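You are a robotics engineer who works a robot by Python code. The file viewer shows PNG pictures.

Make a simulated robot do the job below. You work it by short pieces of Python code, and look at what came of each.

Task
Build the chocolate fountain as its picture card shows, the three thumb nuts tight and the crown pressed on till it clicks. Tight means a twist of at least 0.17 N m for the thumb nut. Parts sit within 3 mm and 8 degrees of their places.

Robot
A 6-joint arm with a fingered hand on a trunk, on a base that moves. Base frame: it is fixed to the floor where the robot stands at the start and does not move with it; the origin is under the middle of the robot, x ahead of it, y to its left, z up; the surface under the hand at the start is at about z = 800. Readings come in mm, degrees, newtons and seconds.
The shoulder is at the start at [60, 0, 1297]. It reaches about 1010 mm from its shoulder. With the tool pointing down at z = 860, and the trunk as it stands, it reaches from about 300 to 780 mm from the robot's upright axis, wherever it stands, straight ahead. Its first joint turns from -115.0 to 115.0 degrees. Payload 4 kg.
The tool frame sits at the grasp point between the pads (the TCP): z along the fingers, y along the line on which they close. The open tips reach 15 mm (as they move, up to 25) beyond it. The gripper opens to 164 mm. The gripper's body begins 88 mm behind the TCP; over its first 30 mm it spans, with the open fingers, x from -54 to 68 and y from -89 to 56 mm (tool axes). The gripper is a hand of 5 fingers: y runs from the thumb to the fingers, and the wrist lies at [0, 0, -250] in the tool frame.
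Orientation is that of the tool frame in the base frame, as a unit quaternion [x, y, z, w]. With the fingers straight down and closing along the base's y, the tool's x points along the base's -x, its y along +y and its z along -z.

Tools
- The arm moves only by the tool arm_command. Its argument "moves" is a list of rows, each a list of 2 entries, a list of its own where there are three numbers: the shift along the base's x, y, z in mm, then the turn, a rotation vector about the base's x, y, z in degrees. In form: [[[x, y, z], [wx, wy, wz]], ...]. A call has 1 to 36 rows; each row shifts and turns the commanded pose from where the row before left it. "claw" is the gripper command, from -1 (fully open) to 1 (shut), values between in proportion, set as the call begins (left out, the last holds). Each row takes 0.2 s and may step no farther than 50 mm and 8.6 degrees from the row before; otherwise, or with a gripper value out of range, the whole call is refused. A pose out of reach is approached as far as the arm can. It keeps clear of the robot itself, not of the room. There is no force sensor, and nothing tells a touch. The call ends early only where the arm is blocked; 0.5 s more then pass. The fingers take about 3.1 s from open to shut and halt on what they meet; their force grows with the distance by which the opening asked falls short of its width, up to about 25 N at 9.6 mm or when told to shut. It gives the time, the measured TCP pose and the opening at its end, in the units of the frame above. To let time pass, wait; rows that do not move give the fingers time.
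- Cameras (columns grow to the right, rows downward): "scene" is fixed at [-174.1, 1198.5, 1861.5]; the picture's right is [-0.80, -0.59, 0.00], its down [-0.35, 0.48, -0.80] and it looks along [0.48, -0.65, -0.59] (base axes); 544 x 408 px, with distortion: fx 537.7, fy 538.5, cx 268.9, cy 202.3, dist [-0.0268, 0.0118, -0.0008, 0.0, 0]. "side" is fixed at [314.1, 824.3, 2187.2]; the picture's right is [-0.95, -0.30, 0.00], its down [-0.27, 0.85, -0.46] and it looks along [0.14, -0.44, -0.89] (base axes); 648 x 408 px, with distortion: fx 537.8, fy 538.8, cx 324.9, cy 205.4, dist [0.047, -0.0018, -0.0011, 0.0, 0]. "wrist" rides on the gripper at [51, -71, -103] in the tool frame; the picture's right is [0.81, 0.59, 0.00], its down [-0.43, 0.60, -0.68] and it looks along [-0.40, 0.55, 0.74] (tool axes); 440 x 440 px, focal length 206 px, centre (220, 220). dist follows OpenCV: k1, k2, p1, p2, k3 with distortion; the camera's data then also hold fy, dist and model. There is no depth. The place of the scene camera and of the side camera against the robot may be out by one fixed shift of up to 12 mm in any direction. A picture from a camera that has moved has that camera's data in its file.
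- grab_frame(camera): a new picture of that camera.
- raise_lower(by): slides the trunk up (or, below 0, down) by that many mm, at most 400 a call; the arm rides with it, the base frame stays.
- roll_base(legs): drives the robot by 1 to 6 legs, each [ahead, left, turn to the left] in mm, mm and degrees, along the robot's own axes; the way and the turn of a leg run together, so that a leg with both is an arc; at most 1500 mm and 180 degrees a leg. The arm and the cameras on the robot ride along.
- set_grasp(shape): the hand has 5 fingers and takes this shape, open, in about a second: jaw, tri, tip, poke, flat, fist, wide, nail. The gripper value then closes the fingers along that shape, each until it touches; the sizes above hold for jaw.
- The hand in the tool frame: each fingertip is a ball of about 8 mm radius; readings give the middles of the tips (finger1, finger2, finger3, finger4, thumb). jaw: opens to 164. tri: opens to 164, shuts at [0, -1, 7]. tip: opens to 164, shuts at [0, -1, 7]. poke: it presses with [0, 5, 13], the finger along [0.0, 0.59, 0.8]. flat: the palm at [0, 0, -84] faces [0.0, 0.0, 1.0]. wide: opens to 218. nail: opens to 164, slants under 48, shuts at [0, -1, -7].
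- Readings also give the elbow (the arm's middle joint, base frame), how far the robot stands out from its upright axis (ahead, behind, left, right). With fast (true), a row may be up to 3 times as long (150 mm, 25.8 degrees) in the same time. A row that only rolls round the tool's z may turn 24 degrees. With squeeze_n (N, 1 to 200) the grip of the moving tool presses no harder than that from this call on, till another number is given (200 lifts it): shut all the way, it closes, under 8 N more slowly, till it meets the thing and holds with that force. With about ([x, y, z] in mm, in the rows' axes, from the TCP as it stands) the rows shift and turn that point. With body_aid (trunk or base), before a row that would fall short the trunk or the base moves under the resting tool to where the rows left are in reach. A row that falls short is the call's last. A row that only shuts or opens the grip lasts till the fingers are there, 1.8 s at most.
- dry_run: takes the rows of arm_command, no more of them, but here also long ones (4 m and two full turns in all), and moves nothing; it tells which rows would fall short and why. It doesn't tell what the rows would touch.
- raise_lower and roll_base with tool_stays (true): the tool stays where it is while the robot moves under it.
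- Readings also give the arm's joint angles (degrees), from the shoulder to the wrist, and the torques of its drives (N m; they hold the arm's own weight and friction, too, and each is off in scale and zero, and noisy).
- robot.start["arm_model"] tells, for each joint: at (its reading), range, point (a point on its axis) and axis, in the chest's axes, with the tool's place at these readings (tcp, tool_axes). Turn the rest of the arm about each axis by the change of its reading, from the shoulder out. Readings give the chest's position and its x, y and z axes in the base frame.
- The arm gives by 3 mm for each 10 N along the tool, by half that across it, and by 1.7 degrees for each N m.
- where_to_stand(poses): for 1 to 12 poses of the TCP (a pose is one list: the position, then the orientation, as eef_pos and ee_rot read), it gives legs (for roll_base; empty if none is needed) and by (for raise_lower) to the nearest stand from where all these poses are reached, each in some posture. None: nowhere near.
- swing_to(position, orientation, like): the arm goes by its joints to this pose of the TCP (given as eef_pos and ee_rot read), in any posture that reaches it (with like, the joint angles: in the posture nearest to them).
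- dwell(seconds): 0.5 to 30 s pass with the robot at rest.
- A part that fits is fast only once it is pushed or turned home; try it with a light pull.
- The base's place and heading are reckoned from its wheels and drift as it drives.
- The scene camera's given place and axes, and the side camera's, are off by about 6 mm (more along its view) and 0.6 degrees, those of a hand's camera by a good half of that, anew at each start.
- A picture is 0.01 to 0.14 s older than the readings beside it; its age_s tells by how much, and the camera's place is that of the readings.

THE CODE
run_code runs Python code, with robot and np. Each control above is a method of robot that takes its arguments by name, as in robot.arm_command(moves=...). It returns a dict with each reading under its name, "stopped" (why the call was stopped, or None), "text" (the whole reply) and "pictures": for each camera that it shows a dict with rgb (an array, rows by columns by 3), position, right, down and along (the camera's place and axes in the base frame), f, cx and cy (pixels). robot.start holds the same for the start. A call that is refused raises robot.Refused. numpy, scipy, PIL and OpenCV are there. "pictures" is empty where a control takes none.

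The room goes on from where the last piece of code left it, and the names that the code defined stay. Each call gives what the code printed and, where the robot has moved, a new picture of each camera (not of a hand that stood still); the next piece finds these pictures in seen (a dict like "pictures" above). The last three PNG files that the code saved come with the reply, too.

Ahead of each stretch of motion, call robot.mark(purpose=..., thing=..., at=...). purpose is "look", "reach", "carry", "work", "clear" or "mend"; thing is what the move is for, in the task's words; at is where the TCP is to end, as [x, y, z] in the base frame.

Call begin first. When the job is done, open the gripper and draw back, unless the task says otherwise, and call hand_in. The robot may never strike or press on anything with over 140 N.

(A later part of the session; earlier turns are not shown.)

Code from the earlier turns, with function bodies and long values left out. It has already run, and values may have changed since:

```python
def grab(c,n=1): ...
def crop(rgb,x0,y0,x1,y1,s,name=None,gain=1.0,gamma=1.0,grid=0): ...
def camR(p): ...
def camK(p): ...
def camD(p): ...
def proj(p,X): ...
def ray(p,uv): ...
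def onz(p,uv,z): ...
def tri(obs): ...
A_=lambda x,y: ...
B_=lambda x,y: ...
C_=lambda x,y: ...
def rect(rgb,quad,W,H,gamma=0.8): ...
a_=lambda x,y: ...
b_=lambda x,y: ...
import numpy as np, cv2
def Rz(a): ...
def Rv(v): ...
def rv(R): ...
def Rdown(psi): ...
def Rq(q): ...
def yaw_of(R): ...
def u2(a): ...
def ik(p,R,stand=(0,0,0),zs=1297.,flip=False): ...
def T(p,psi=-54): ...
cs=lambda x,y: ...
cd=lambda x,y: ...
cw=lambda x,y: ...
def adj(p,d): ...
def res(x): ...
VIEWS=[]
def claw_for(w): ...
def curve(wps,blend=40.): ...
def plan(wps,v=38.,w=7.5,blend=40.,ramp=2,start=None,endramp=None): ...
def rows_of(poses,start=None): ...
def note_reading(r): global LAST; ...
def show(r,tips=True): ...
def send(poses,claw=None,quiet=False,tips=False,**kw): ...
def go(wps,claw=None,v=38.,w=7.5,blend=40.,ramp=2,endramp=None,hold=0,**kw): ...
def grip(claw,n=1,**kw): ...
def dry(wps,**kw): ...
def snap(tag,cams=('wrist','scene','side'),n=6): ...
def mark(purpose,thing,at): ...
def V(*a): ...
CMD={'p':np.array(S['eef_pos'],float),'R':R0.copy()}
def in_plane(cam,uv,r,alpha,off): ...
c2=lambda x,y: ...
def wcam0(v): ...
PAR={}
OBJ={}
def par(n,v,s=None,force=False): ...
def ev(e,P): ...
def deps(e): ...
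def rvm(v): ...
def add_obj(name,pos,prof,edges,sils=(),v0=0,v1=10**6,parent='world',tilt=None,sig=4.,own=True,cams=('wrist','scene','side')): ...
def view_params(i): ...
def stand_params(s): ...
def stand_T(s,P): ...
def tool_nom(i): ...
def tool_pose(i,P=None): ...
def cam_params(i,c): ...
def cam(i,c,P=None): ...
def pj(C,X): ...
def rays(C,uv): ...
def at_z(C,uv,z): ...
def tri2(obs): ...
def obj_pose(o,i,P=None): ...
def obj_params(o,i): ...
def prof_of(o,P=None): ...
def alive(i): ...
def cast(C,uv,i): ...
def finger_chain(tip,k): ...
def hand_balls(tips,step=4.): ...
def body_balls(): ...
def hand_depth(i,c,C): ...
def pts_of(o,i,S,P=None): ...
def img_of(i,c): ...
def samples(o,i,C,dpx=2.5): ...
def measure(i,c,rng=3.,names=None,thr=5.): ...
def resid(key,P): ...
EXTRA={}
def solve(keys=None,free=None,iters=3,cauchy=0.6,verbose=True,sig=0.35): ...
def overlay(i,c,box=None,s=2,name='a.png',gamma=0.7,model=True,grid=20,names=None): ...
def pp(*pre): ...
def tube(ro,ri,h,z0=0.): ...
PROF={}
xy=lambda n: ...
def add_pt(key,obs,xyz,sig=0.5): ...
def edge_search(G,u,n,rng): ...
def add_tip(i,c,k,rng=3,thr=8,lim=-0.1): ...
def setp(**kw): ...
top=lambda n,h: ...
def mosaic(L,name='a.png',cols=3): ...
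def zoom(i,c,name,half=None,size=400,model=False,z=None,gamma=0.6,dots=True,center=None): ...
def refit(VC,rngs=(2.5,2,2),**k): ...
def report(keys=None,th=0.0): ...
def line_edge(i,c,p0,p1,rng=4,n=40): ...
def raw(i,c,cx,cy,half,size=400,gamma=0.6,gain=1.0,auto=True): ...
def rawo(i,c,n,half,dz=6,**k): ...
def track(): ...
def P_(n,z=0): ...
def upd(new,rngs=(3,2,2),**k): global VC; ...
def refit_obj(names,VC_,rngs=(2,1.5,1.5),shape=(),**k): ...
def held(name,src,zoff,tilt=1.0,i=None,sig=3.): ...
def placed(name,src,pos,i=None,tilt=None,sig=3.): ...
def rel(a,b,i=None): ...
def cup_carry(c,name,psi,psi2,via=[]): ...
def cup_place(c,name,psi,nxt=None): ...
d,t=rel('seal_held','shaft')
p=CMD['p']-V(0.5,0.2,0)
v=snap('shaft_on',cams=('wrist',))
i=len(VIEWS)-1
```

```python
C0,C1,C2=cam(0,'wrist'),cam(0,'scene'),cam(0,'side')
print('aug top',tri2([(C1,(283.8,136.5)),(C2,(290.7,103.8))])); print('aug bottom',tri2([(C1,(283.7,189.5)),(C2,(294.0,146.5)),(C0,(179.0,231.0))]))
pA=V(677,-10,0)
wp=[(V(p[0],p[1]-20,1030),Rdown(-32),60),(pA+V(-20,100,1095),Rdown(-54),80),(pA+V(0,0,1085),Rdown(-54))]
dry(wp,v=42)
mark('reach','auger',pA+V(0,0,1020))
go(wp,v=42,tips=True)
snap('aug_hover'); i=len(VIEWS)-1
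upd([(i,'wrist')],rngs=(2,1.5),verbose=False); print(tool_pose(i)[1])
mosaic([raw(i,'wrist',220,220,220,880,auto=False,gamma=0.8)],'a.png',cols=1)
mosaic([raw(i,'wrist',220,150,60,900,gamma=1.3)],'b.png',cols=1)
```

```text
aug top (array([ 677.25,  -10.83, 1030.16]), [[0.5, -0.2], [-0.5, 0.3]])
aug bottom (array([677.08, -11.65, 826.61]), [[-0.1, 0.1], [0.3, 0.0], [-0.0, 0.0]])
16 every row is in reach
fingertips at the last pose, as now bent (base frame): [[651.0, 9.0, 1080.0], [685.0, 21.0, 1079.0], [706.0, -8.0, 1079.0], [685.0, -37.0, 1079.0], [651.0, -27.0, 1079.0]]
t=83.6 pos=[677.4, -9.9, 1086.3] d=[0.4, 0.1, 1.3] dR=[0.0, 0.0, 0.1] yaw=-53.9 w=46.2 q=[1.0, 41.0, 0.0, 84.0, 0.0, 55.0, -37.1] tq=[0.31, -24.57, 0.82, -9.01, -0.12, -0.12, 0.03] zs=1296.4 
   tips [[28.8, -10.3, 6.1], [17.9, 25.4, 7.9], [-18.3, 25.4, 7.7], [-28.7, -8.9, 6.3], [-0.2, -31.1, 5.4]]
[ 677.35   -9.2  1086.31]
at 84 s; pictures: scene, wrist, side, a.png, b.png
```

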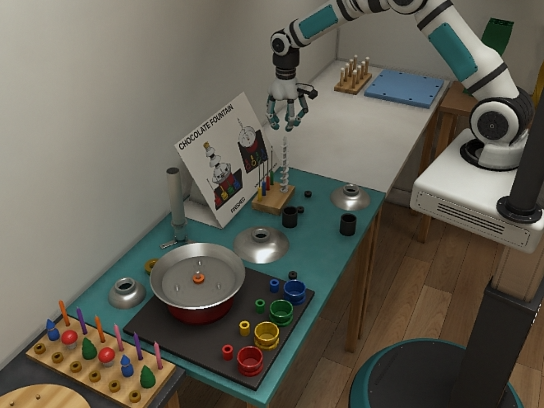

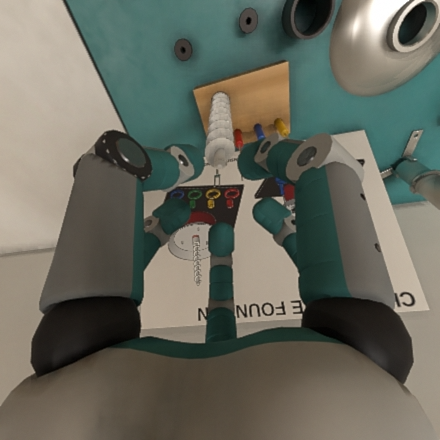

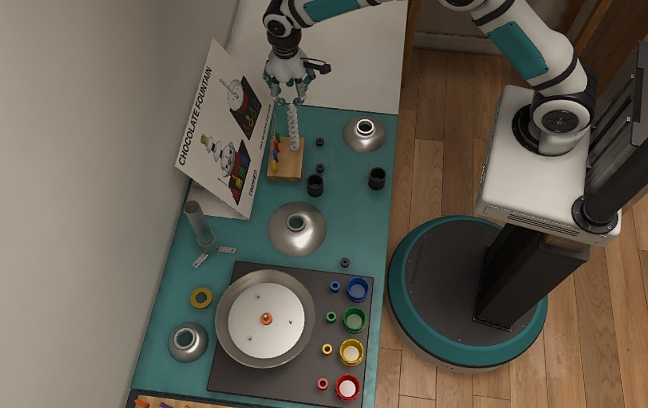

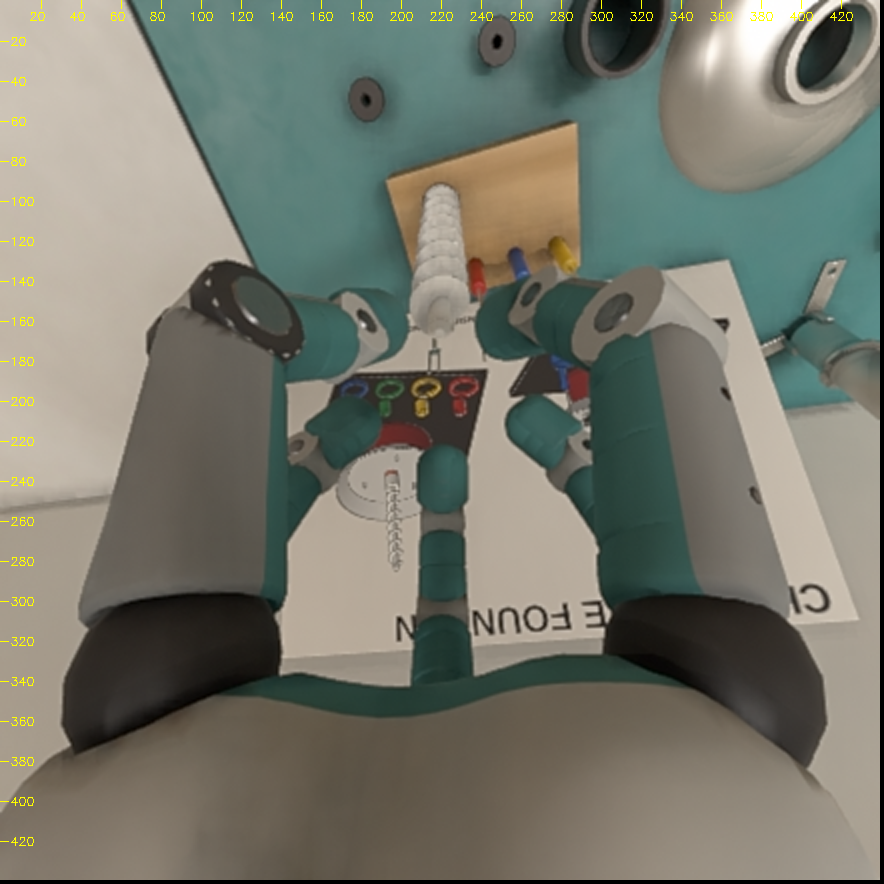

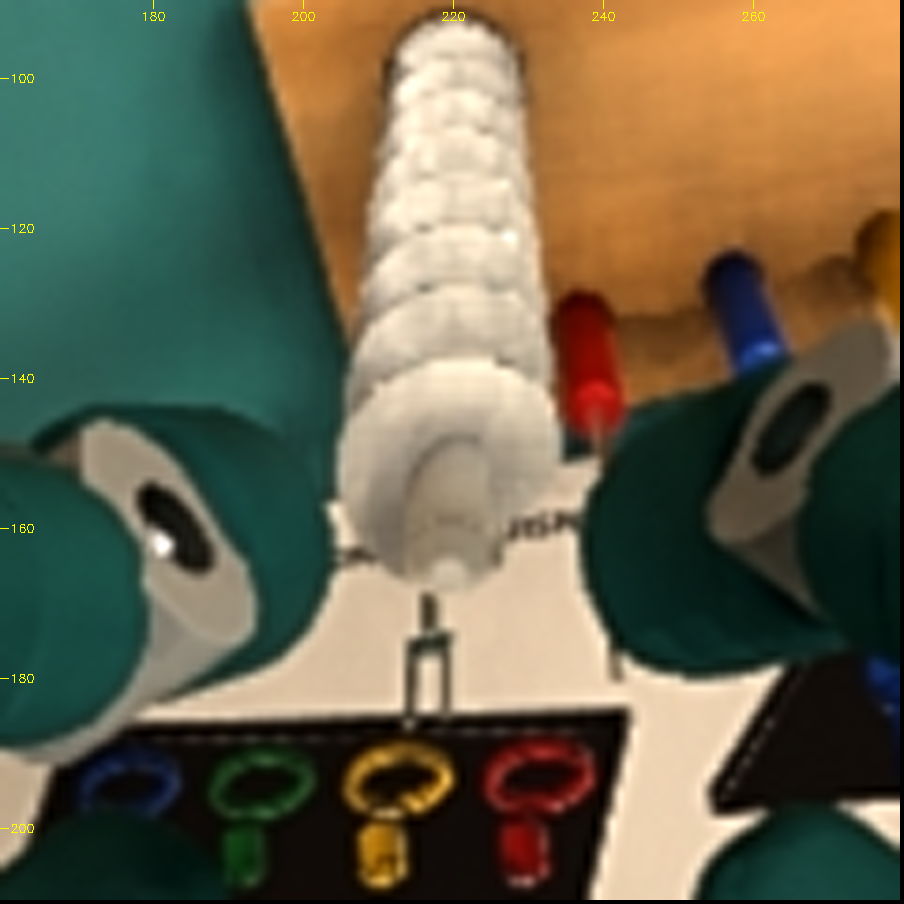

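```python
C3=cam(i,'wrist')
Xt,e=tri2([(C3,(219.3,166.0)),(C1,(283.8,136.5)),(C2,(290.7,103.8))]); print(Xt,e)
print(at_z(C3,(204.4,153),1012),at_z(C3,(234.7,152),1012),at_z(C3,(210.7,99),826),at_z(C3,(229.6,99),826),at_z(C3,(220,91.5),826))
pA=V(677.3,-11.4,0)
go([(pA+V(-0.2,-0.5,1040),Rdown(-54),10),(pA+V(-0.2,-0.5,1008),Rdown(-54))],v=18,ramp=1)
snap('aug_low',cams=('wrist',))
grip(1,squeeze_n=8)
snap('aug_grip'); i=len(VIEWS)-1
mosaic([raw(i-1,'wrist',220,190,90,600,gamma=1),raw(i,'wrist',220,190,90,600,gamma=1)],cols=2)
```

```text
[ 677.48  -11.23 1029.82] [[0.0, -0.0], [0.5, -0.1], [-0.5, 0.3]]
[ 674.28  -24.59 1012.  ] [ 673.37    2.36 1012.  ] [672.32 -25.46 826.  ] [672.37   3.82 826.  ] [662.3  -11.04 826.  ]
t=85.6 pos=[675.5, -10.8, 1008.6] d=[-1.6, 1.1, 0.6] dR=[0.0, 0.0, 0.1] yaw=-53.9 w=46.2 q=[1.0, 48.1, 0.0, 84.3, 0.0, 47.6, -37.1] tq=[0.56, -25.39, 0.72, -8.31, -0.08, -0.07, 0.06] zs=1296.4 
t=87.1 pos=[675.9, -10.5, 1008.5] d=[-1.2, 1.4, 0.5] dR=[0.0, 0.0, 0.1] yaw=-53.9 w=21.3 q=[1.0, 48.1, 0.0, 84.2, 0.0, 47.6, -37.1] tq=[0.85, -24.75, 0.56, -7.54, -0.03, -0.07, 0.0] zs=1296.3 
   tips [[18.0, -5.7, 8.2], [10.9, 15.4, 6.6], [-11.0, 14.2, 6.8], [-17.6, -6.5, 7.2], [0.2, -18.5, 7.5]]
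at 87 s; pictures: scene, wrist, side, a.png
```

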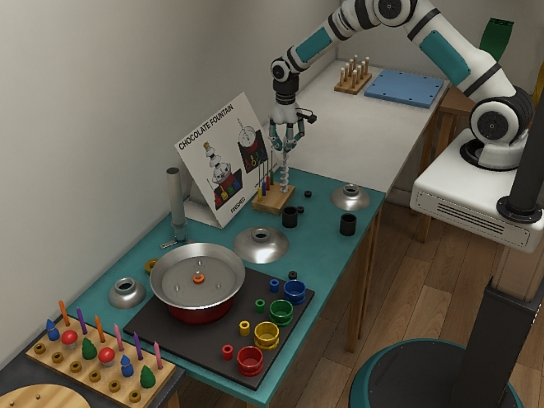

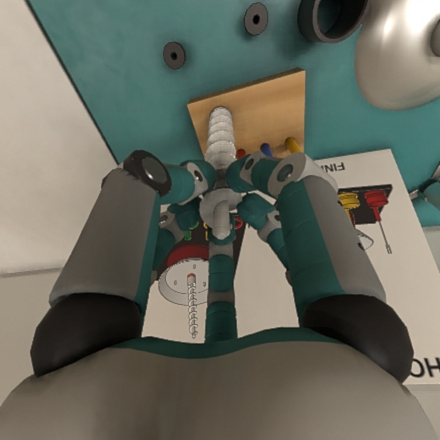

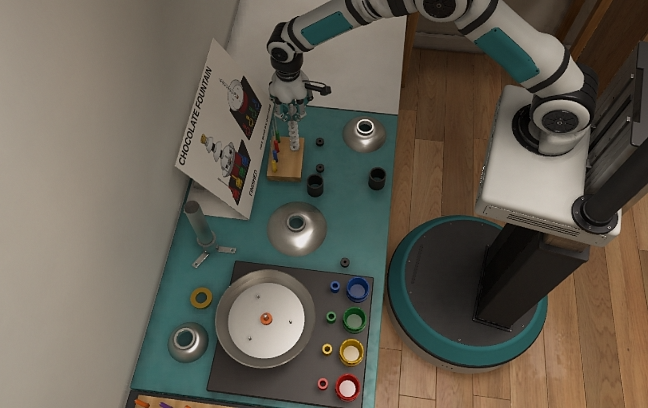

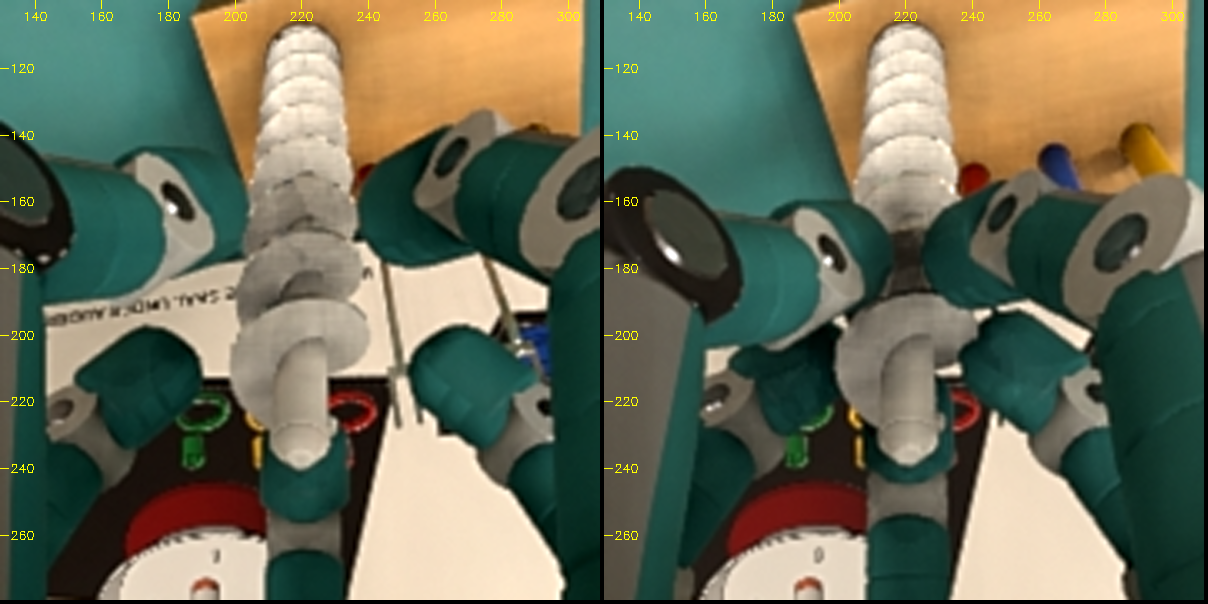

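```python
mark('carry','auger',[563.3,523,1083])
p=CMD['p'].copy()
go([(p+V(0,0,50),Rdown(-54))],v=10,ramp=2,endramp=0,tips=True)
snap('aug_up'); i=len(VIEWS)-1
dry([(V(p[0]-10,p[1]+10,1135),Rdown(-54),50),(V(564,522,1135),Rdown(-30))],v=34)
mosaic([raw(i,'wrist',220,160,70,600,gamma=1),raw(i,'scene',284,160,44,600,gamma=1),raw(i,'side',290,125,36,600,gamma=1)],cols=2)
```

```text
t=88.7 pos=[675.3, -11.0, 1060.6] d=[-1.8, 0.9, 2.6] dR=[0.0, 0.0, 0.1] yaw=-53.9 w=21.3 q=[1.0, 43.2, 0.0, 84.6, 0.0, 52.2, -37.1] tq=[0.7, -24.36, 0.86, -8.65, -0.03, 0.14, 0.02] zs=1296.4 
   tips [[17.4, -5.3, 6.3], [10.9, 15.4, 6.6], [-11.0, 14.2, 6.8], [-17.6, -6.5, 7.2], [0.2, -18.5, 7.5]]
20 every row is in reach
fingertips at the last pose, as now bent (base frame): [[544.0, 527.0, 1130.0], [561.0, 542.0, 1129.0], [580.0, 531.0, 1129.0], [575.0, 509.0, 1129.0], [553.0, 507.0, 1129.0]]
at 89 s; pictures: scene, wrist, side, a.png
```

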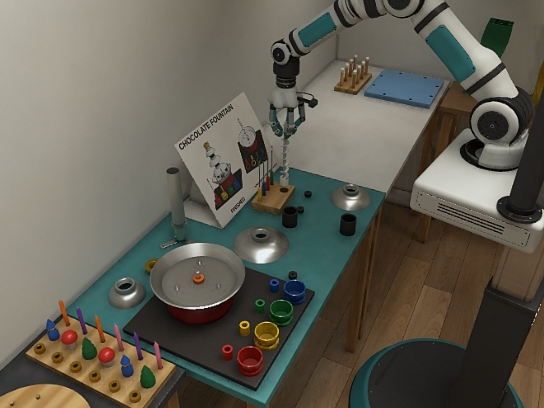

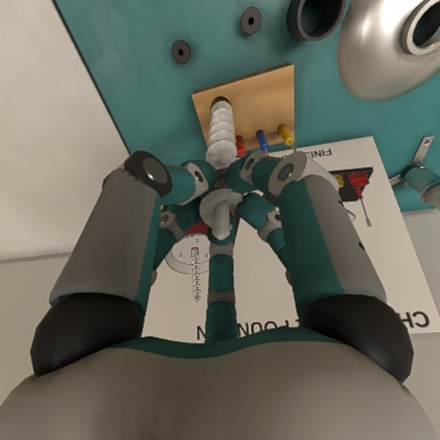

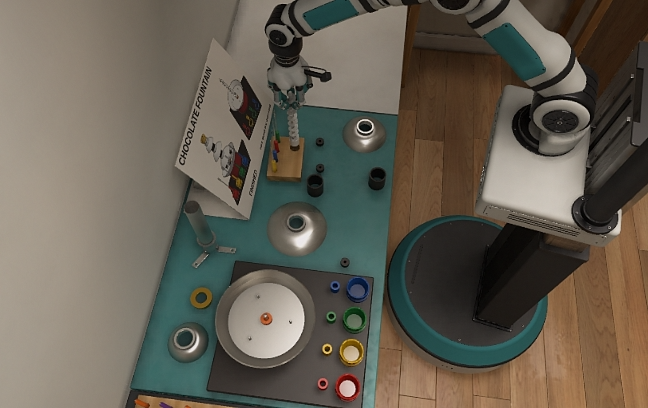

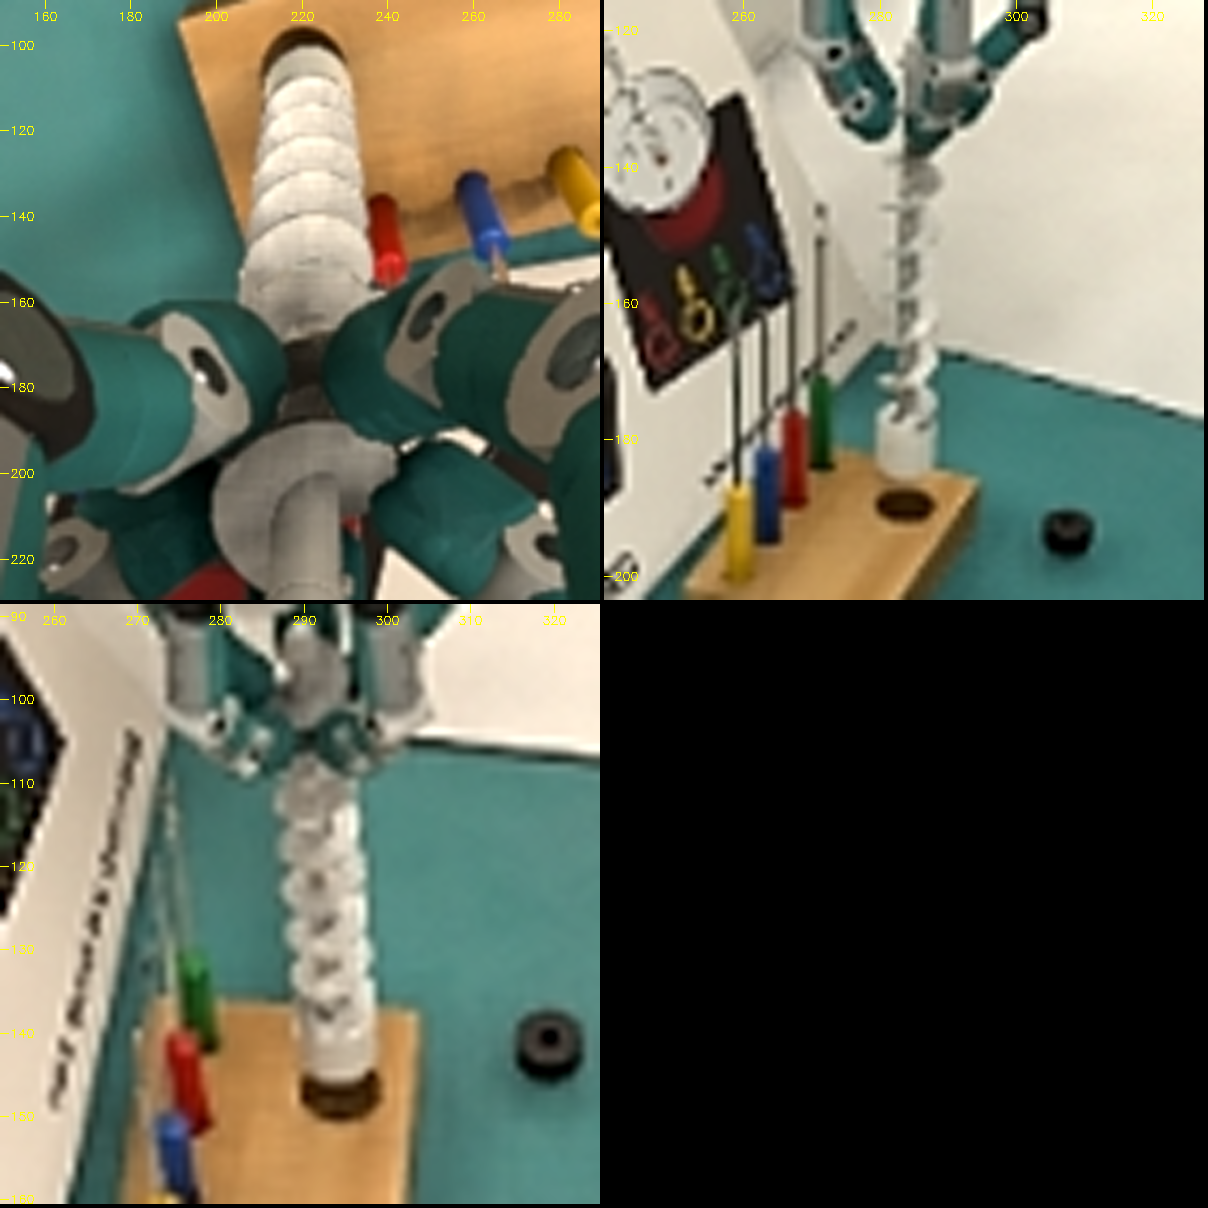

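```python
i=len(VIEWS)-1
setp(Aug_r=(13.3,0.7),Aug_hh=(28,2),Aug_L=(230,2))
PROF['aug']=[(0,0),('Aug.r',0),('Aug.r','Aug.hh'),(5.5,'Aug.hh'),(5.5,('Aug.L',-6)),(2.5,'Aug.L'),(0,'Aug.L')]
add_obj('aug_held',[0,0,-209],PROF['aug'],[1],[1],v0=i,parent='tool',tilt=2.)
OBJ['aug_held']['nobottom']=False
def add_objpt(key,name,loc,obs,sig=0.4):
    ns=deps(list(loc))
    for i,c,uv in obs: ns+=cam_params(i,c)+obj_params(OBJ[name],i)
    def fn(P):
        out=[]
        for i,c,uv in obs:
            R,p=obj_pose(OBJ[name],i,P); out.append((pj(cam(i,c,P),p+R@np.array([ev(e,P) for e in loc]))[0]-uv)/sig)
        return np.concatenate(out)
    EXTRA[key]=(list(dict.fromkeys(ns)),fn)
mosaic([raw(i,'wrist',221,228,20,500,gamma=1),raw(i,'wrist',221,110,20,500,gamma=1)],'b.png',cols=2)
add_objpt('augtop','aug_held',(0,0,'Aug.L'),[(i,'wrist',(221.0,235.5))],1.0)
PAR['aug_held.x']=1.; PAR['aug_held.y']=1
VIEWS[i]['ex_wrist']=[(190,106,250,240)]
upd([(i,'wrist'),(i,'scene'),(i,'side')],rngs=(3,2,1.5),verbose=False); pp('aug_','Aug'); print(obj_pose(OBJ['aug_held'],i)[1],tool_pose(i)[1])
mosaic([zoom(i,c,'aug_held',16,z=12,model=True) for c in ('wrist','scene','side')])
```

```text
aug_ held.x=-0.55(0.42) held.y=-0.83(0.33) held.z=-205.37(0.81) held.a=0.33(0.48) held.b=-0.04(0.36)
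Aug .r=13.83(0.27) .hh=28.00(2.00) .L=230.17(1.87)
[674.9   -9.5  854.44] [ 675.93   -9.67 1059.82]
at 89 s; pictures: b.png, a.png
```

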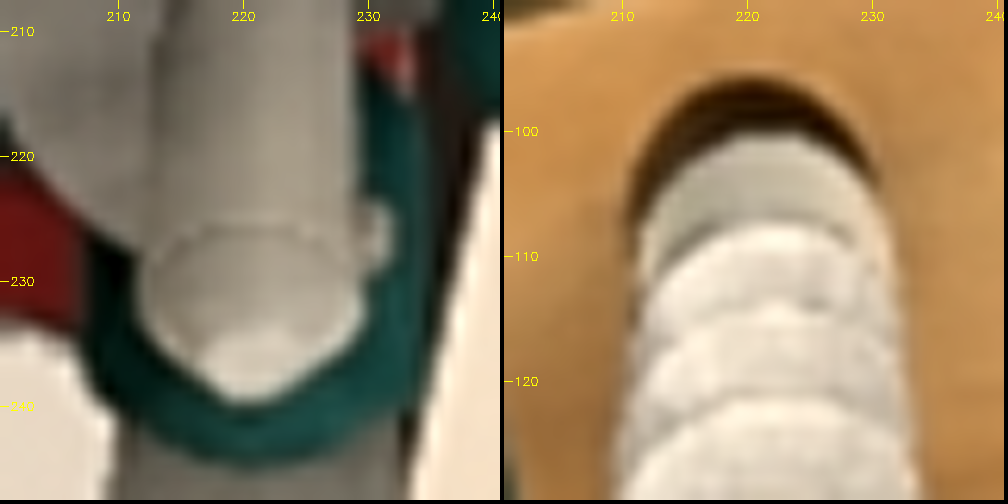

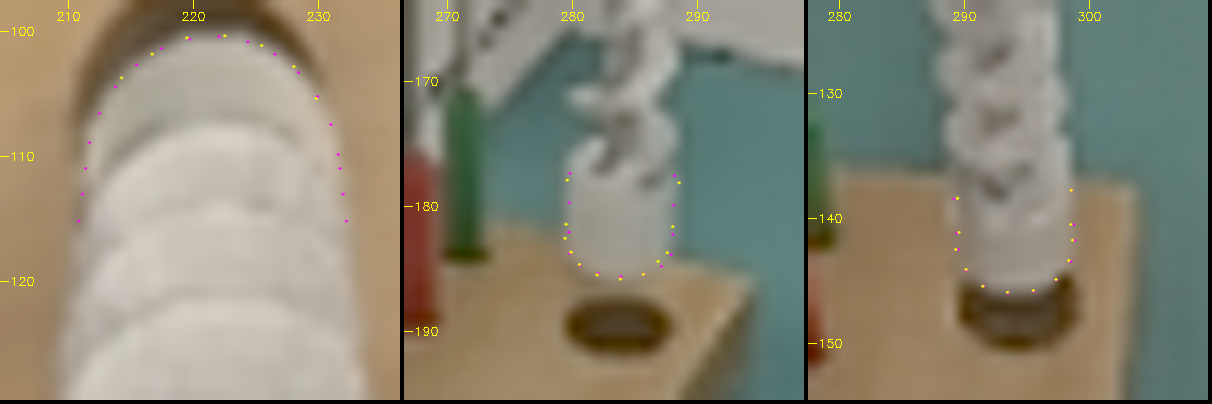

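```python
wp=[(V(p[0]-12,p[1]+12,1143),Rdown(-52),70),(V(564.6,521.8,1143),Rdown(-30))]
dry(wp,v=32,ramp=3)
go(wp,v=32,ramp=3,tips=True)
snap('aug_over'); i=len(VIEWS)-1
VIEWS[i]['ex_wrist']=[(190,107,250,240)]
upd([(i,'wrist'),(i,'scene'),(i,'side')],rngs=(3,2,1.5),verbose=False); pp('aug_','Aug'); print(obj_pose(OBJ['aug_held'],i)[1],tool_pose(i)[1],rel('aug_held','shaft'))
mosaic([zoom(i,c,'aug_held',16,z=0,model=True) for c in ('wrist','scene','side')]+[rawo(i,c,'shaft',18,dz=35,gamma=1) for c in ('wrist','scene','side')])
```

```text
22 every row is in reach
fingertips at the last pose, as now bent (base frame): [[544.0, 527.0, 1138.0], [561.0, 542.0, 1137.0], [580.0, 531.0, 1137.0], [576.0, 509.0, 1137.0], [553.0, 507.0, 1137.0]]
t=93.7 pos=[563.0, 523.7, 1144.8] d=[-1.6, 1.9, 1.8] dR=[0.17, 0.19, -0.27] yaw=-30.3 w=21.6 q=[-46.0, 57.8, 0.0, 45.6, 0.3, 76.4, -13.9] tq=[1.1, -29.77, 0.97, -9.79, 0.11, -0.06, 0.02] zs=1296.5 
   tips [[17.4, -5.3, 6.3], [10.9, 15.4, 6.6], [-10.5, 14.0, 7.1], [-17.6, -6.5, 7.2], [0.2, -18.5, 7.5]]
aug_ held.x=-1.11(0.34) held.y=-0.76(0.27) held.z=-205.33(0.64) held.a=0.33(0.45) held.b=0.11(0.34)
Aug .r=13.74(0.17) .hh=28.00(2.00) .L=230.04(1.80)
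[561.2  525.42 938.59] [ 562.99  524.54 1143.91] (array([-1.98,  2.44, 48.34]), array([ 0.05, -0.62]))
at 94 s; pictures: scene, wrist, side, a.png
```

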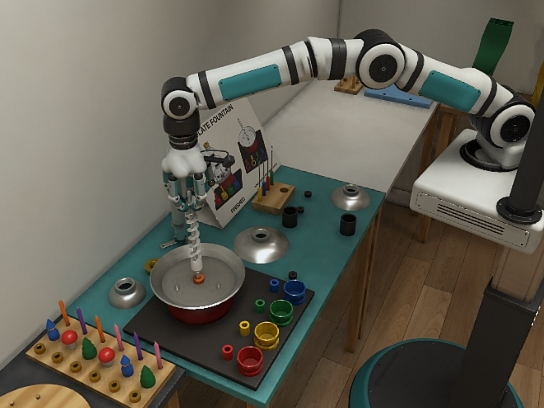

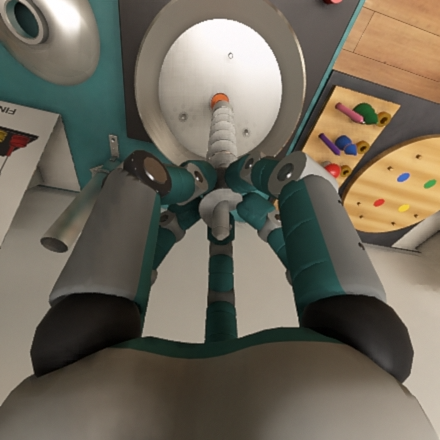

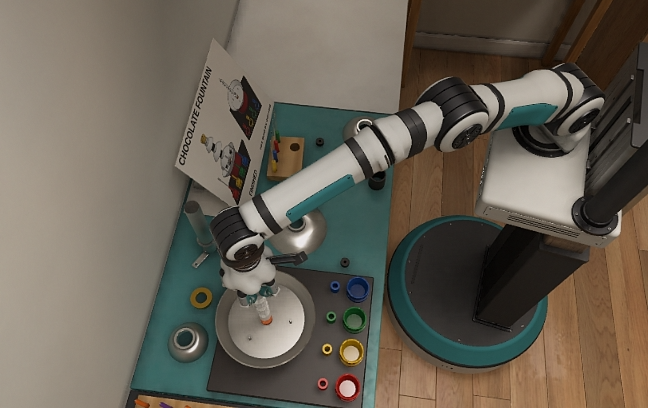

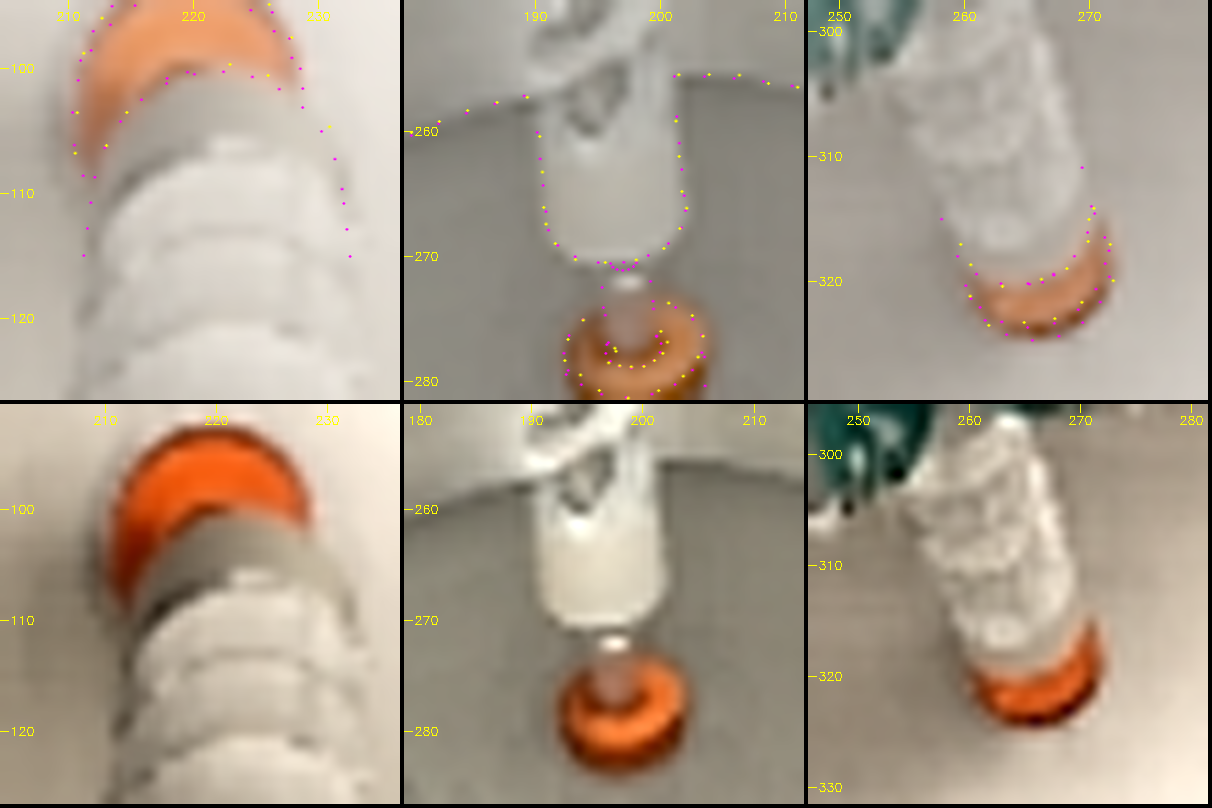

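```python
p=CMD['p']+V(2.0,-2.4,0)
go([(V(p[0],p[1],1131),Rdown(-30))],v=6,ramp=1)
snap('aug_near'); i=len(VIEWS)-1
held('aug_held2','aug_held',-205.3,tilt=0.5,sig=2); OBJ['aug_held2']['nobottom']=False; par('aug_held2.z',-205.3,0.5,force=True); PAR['aug_held2.x']=-1.1; PAR['aug_held2.y']=-0.7
VIEWS[i]['ex_wrist']=[(190,107,250,240)]
upd([(i,'wrist'),(i,'scene'),(i,'side')],rngs=(2,1.5),verbose=False); pp('aug_held2'); print(tool_pose(i)[1],rel('aug_held2','shaft'))
mosaic([zoom(i,c,'aug_held2',16,z=0,model=True) for c in ('wrist','scene','side')])
```

```text
t=95.5 pos=[565.2, 521.5, 1132.0] d=[-1.4, 2.1, 1.0] dR=[0.28, 0.16, -0.27] yaw=-30.3 w=21.6 q=[-45.7, 58.1, 0.0, 46.7, 0.4, 74.9, -14.2] tq=[0.64, -29.94, 0.67, -9.88, -0.05, -0.02, -0.03] zs=1296.5 
aug_held2 .x=-1.82(0.37) .y=-0.98(0.29) .z=-205.14(0.43) .a=-0.11(0.48) .b=0.06(0.50)
[ 565.2   521.82 1131.9 ] (array([-0.71,  0.03, 36.58]), array([ 0.28, -0.24]))
at 96 s; pictures: scene, wrist, side, a.png
```

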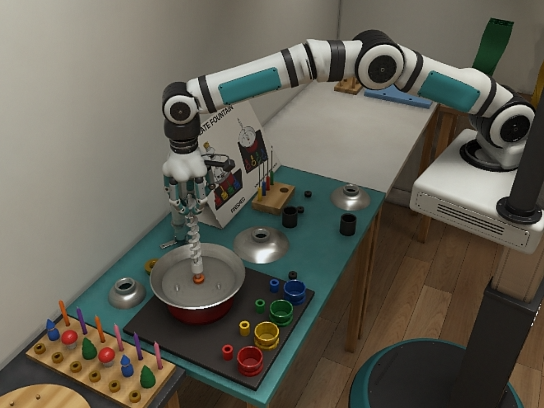

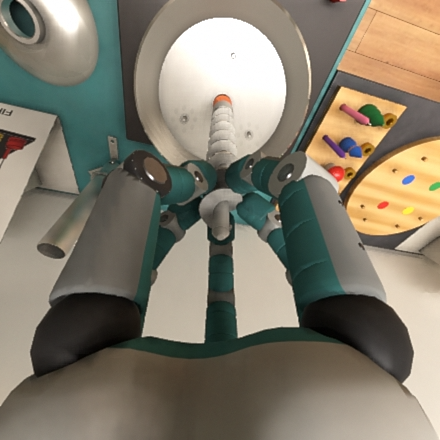

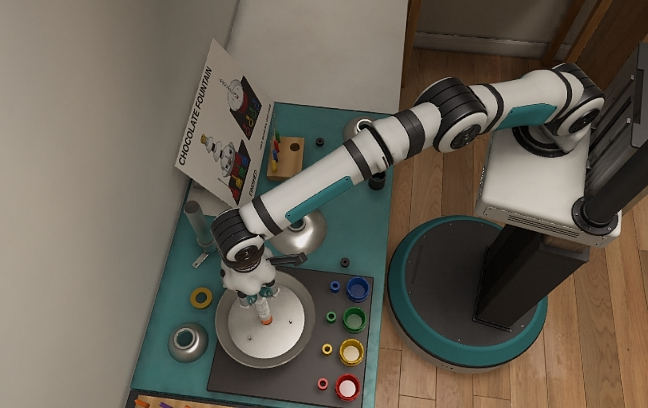

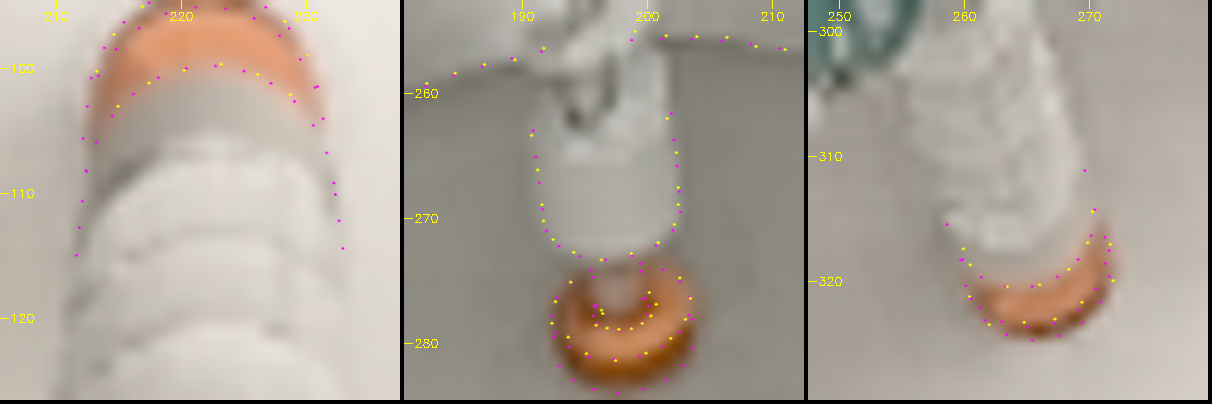

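```python
p=CMD['p'].copy()
go([(V(p[0]+0.5,p[1],1127),Rdown(-30),1),(V(p[0]+0.5,p[1],1120),Rdown(-30),2),(V(p[0]-1.0,p[1]+0.8,1103.0),Rdown(-30))],v=3.5,ramp=1,tips=True)
snap('aug_down'); i=len(VIEWS)-1
placed('aug2','aug_held2',['F.x','F.y',900],tilt=0.5); OBJ['aug2']['nobottom']=False
VIEWS[i]['ex_wrist']=[(190,107,250,240)]
upd([(i,'wrist'),(i,'scene'),(i,'side')],rngs=(2,1.5),verbose=False); pp('aug2'); print(tool_pose(i)[1])
mosaic([zoom(i,c,'aug2',16,z=0,model=True) for c in ('wrist','scene','side')]+[raw(k,'wrist',220,210,35,gamma=1) for k in (i-1,i)]+[rawo(i,'scene','shaft',18,dz=35,gamma=1)])
```

```text
t=98.0 pos=[563.0, 520.2, 1106.2] d=[-2.6, 0.0, 3.2] dR=[0.25, 0.05, -0.27] yaw=-30.3 w=21.6 q=[-45.8, 59.3, 0.0, 48.5, 0.4, 71.9, -14.2] tq=[0.88, -26.96, 0.51, -8.85, -0.05, 0.05, -0.06] zs=1296.5 
   tips [[17.4, -5.3, 6.3], [10.9, 15.4, 6.6], [-10.5, 14.0, 7.1], [-17.6, -6.5, 7.2], [0.2, -18.5, 7.5]]
aug2 .z=899.27(0.72) .a=-0.09(0.49) .b=0.07(0.49)
[ 563.91  521.27 1105.08]
at 98 s; pictures: scene, wrist, side, a.png
```

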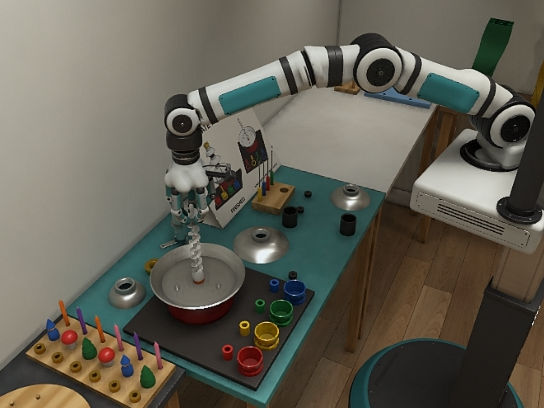

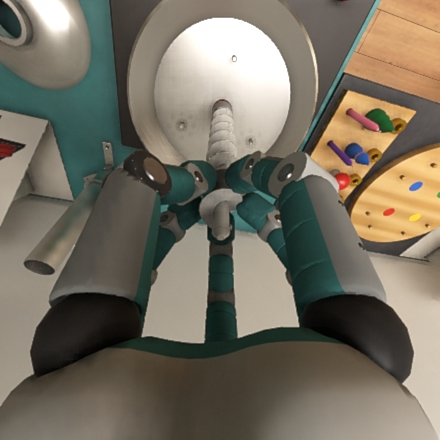

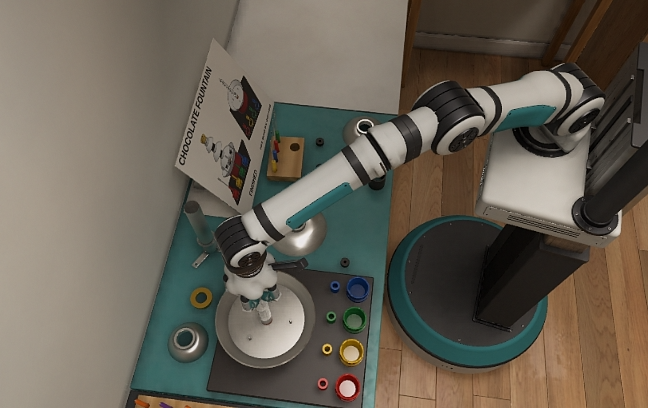

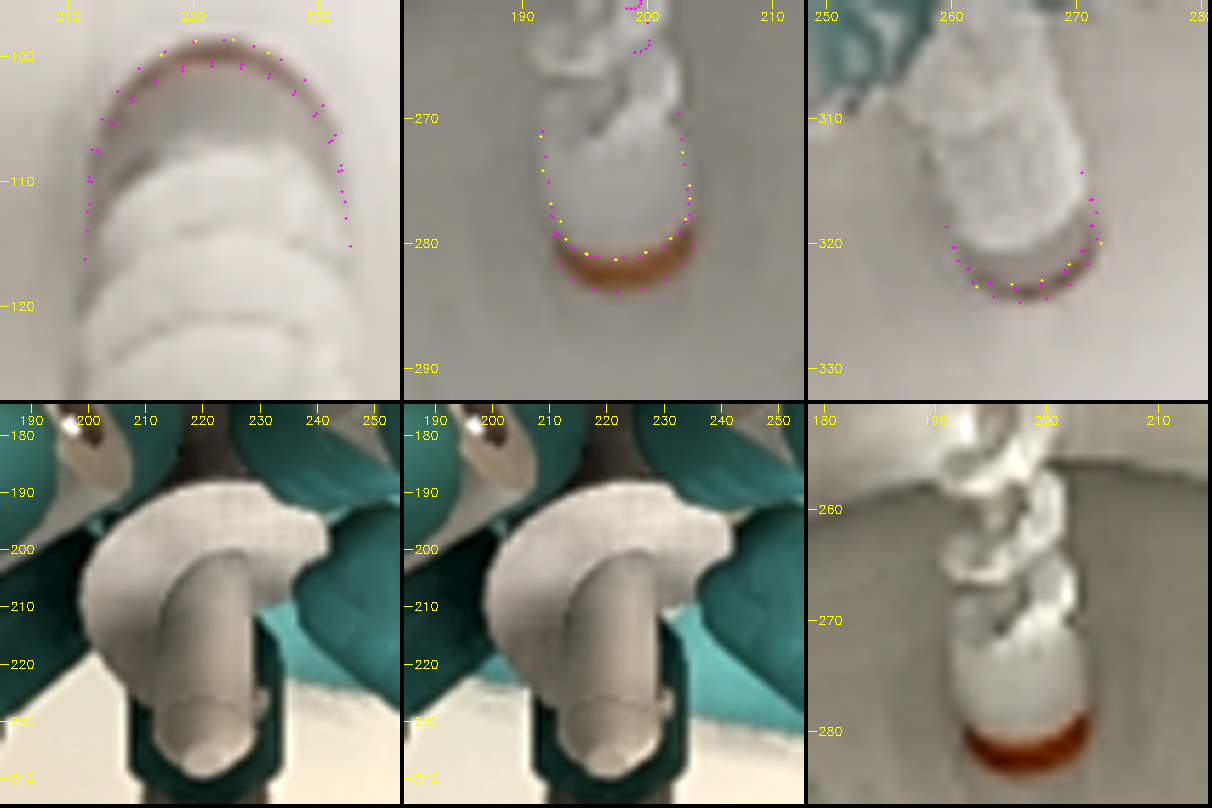

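```python
mark('clear','auger',CMD['p']+V(0,0,100))
send(plan([(CMD['p']+V(0,0,1.5),CMD['R'])],v=3,ramp=0)*6,claw=claw_for(62),tips=True)
r=robot.raise_lower(by=100); CMD['p']=CMD['p']+V(0,0,100); note_reading(r); show(r)
snap('aug_done'); i=len(VIEWS)-1
VIEWS[i]['ex_wrist']=[(195,98,250,200)]
upd([(i,'wrist'),(i,'scene'),(i,'side')],rngs=(2,1.5),verbose=False); print(tool_pose(i)[1]); pp('aug2','st')
mosaic([raw(i,'wrist',220,130,50,600,gamma=1),rawo(i,'scene','shaft',50,dz=120,size=600,gamma=1)],cols=2)
def Rtilt(az,th,psi):
    # hand's body leans toward azimuth az by th degrees; psi is the yaw it would have upright
    return Rv(u2(az+90)*th)@Rdown(psi)
for st in [(65,285,0),(40,300,0)]:
    print(st)
    for k,(pp_,R) in {'tower':T([793,360,1025]),'tower1':T([770,375,1200]),'towerHi':T([660,455,1375]),'towerHi2':T([563,523,1375]),'tierS':T([748,613,840]),'fork':T([729,-17,915]),'nutC':T([429,291,815]),'hB':T([432,374,920]),'sp2':T([412,17,845])}.items():
        print('  ',k,[ (lambda q,m:(round(m),None if q is None else q[[1,3,5]].round().astype(int).tolist()))(*ik(pp_,R,st,zs)) for zs in (1200,1297,1397)])
    for az in (-50,70,190):
        for b in (-30,0,30):
            print('  nut',az,b,[ (lambda q,m:(None if q is None else q[[1,3,4,5]].round().astype(int).tolist()))(*ik(P_('F',910)+60*u2(az),Rtilt(az+b,20,0),st,zs)) for zs in (1130,1200,1297,1397)])
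```

```text
t=99.5 pos=[562.6, 520.6, 1106.5] d=[-3.0, 0.4, 2.0] dR=[-0.17, -0.19, -0.27] yaw=-30.3 w=61.5 q=[-46.0, 59.5, 0.0, 48.1, -0.1, 72.3, -13.8] tq=[0.92, -29.26, 0.75, -9.65, -0.01, -0.01, 0.03] zs=1296.5 
   tips [[36.0, -12.2, 6.4], [23.4, 31.0, 6.4], [-21.9, 31.0, 7.2], [-37.8, -12.3, 6.3], [0.5, -38.6, 6.1]]
t=101.3 pos=[564.3, 520.4, 1204.0] d=[-1.3, 0.2, -0.5] dR=[-0.14, -0.08, -0.27] yaw=-30.3 w=62.1 q=[-45.9, 59.7, 0.0, 47.9, -0.1, 72.3, -13.8] tq=[1.03, -29.42, 1.1, -9.1, -0.01, 0.11, 0.0] zs=1396.5 
   tips [[36.0, -12.2, 6.4], [23.4, 31.0, 6.4], [-23.2, 32.4, 6.4], [-37.8, -12.3, 6.3], [0.4, -39.1, 7.6]]
[ 564.87  521.82 1204.31]
aug2 .z=899.19(0.57) .a=-0.16(0.48) .b=0.12(0.48)
st 1.x=602.30(0.29) 1.y=477.26(0.24) 2.x=504.50(0.23) 2.y=512.58(0.22) 3.x=584.27(0.39) 3.y=579.45(0.34)
(65, 285, 0)
   tower [(15, [48, 66, 66]), (24, [56, 68, 57]), (31, [66, 64, 50])]
   tower1 [(-3, [37, 59, 84]), (10, [40, 69, 71]), (20, [46, 74, 61])]
   towerHi [(-20, [23, 57, 101]), (-5, [20, 75, 86]), (9, [21, 86, 72])]
   towerHi2 [(-16, [10, 73, 97]), (-1, [9, 89, 82]), (12, [11, 100, 69])]
   tierS [(25, [71, 53, 56]), (27, [84, 43, 54]), (7, None)]
   fork [(25, [57, 67, 56]), (31, [68, 63, 50]), (34, [81, 52, 47])]
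   nutC [(7, [35, 140, 4]), (-16, [54, 132, 6]), (-16, [72, 120, 12])]
   hB [(5, [15, 142, 22]), (8, [34, 139, 7]), (-16, [53, 130, 4])]
   sp2 [(19, [35, 128, 18]), (26, [51, 121, 8]), (36, [67, 111, 2])]
  nut -50 -30 [[29, 109, 29, 45], [37, 109, 34, 38], [50, 105, 41, 31], [64, 97, 49, 27]]
  nut -50 0 [[34, 100, 21, 57], [42, 100, 23, 50], [54, 96, 27, 43], [68, 87, 30, 38]]
  nut -50 30 [[39, 93, 13, 66], [46, 92, 14, 59], [57, 88, 15, 52], [71, 79, 16, 47]]
  nut 70 -30 [[46, 80, -2, 74], [52, 80, -2, 68], [63, 75, -2, 62], [77, 66, -3, 58]]
  nut 70 0 [[43, 84, -11, 70], [50, 83, -12, 64], [61, 79, -13, 57], [75, 70, -13, 53]]
  nut 70 30 [[39, 92, -20, 61], [46, 91, -21, 55], [58, 87, -23, 48], [71, 79, -25, 44]]
  nut 190 -30 [[16, 130, -38, 29], [27, 129, -52, 22], [43, 125, -82, 18], [59, 116, -107, 18]]
  nut 190 0 [[13, 135, -32, 17], [24, 134, -68, 9], [41, 130, -136, 12], [58, 121, -154, 19]]
  nut 190 30 [[12, 136, 17, 13], [23, 135, 69, 4], [41, 131, 161, 12], [58, 122, 169, 20]]
(40, 300, 0)
   tower [(12, [53, 58, 69]), (21, [60, 60, 60]), (27, [70, 56, 54])]
   tower1 [(-6, [43, 50, 87]), (7, [44, 61, 74]), (17, [50, 67, 64])]
   towerHi [(-22, [27, 50, 103]), (-6, [23, 69, 87]), (7, [25, 82, 74])]
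   towerHi2 [(-16, [13, 70, 97]), (-2, [11, 86, 83]), (12, [14, 97, 69])]
   tierS [(21, [74, 46, 60]), (22, [89, 33, 59]), (21, None)]
   fork [(20, [63, 56, 61]), (25, [73, 51, 56]), (27, [88, 38, 54])]
   nutC [(10, [36, 137, 7]), (-16, [54, 128, 3]), (-16, [72, 116, 8])]
   hB [(8, [17, 139, 24]), (12, [35, 135, 9]), (-16, [54, 127, 1])]
   sp2 [(24, [37, 123, 21]), (31, [52, 116, 12]), (41, [68, 106, 6])]
  nut -50 -30 [[32, 105, 28, 47], [39, 104, 32, 41], [52, 100, 38, 34], [66, 92, 44, 29]]
  nut -50 0 [[37, 95, 20, 59], [44, 95, 22, 53], [56, 91, 25, 46], [70, 83, 27, 41]]
  nut -50 30 [[41, 88, 12, 68], [48, 87, 13, 62], [60, 83, 14, 55], [73, 74, 14, 50]]
  nut 70 -30 [[48, 77, -3, 76], [54, 76, -3, 70], [65, 71, -3, 63], [78, 62, -3, 60]]
  nut 70 0 [[45, 81, -12, 71], [52, 81, -13, 65], [63, 76, -13, 58], [76, 67, -14, 54]]
  nut 70 30 [[40, 89, -20, 61], [47, 89, -22, 55], [59, 85, -24, 49], [72, 76, -26, 44]]
  nut 190 -30 [[17, 128, -37, 28], [28, 127, -51, 21], [43, 123, -81, 17], [59, 115, -107, 17]]
  nut 190 0 [[14, 133, -27, 16], [25, 132, -62, 8], [42, 128, -138, 11], [59, 119, -156, 18]]
  nut 190 30 [[14, 133, 21, 14], [25, 133, 59, 6], [41, 128, 150, 10], [59, 120, 163, 18]]
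at 101 s; pictures: scene, wrist, side, a.png
```

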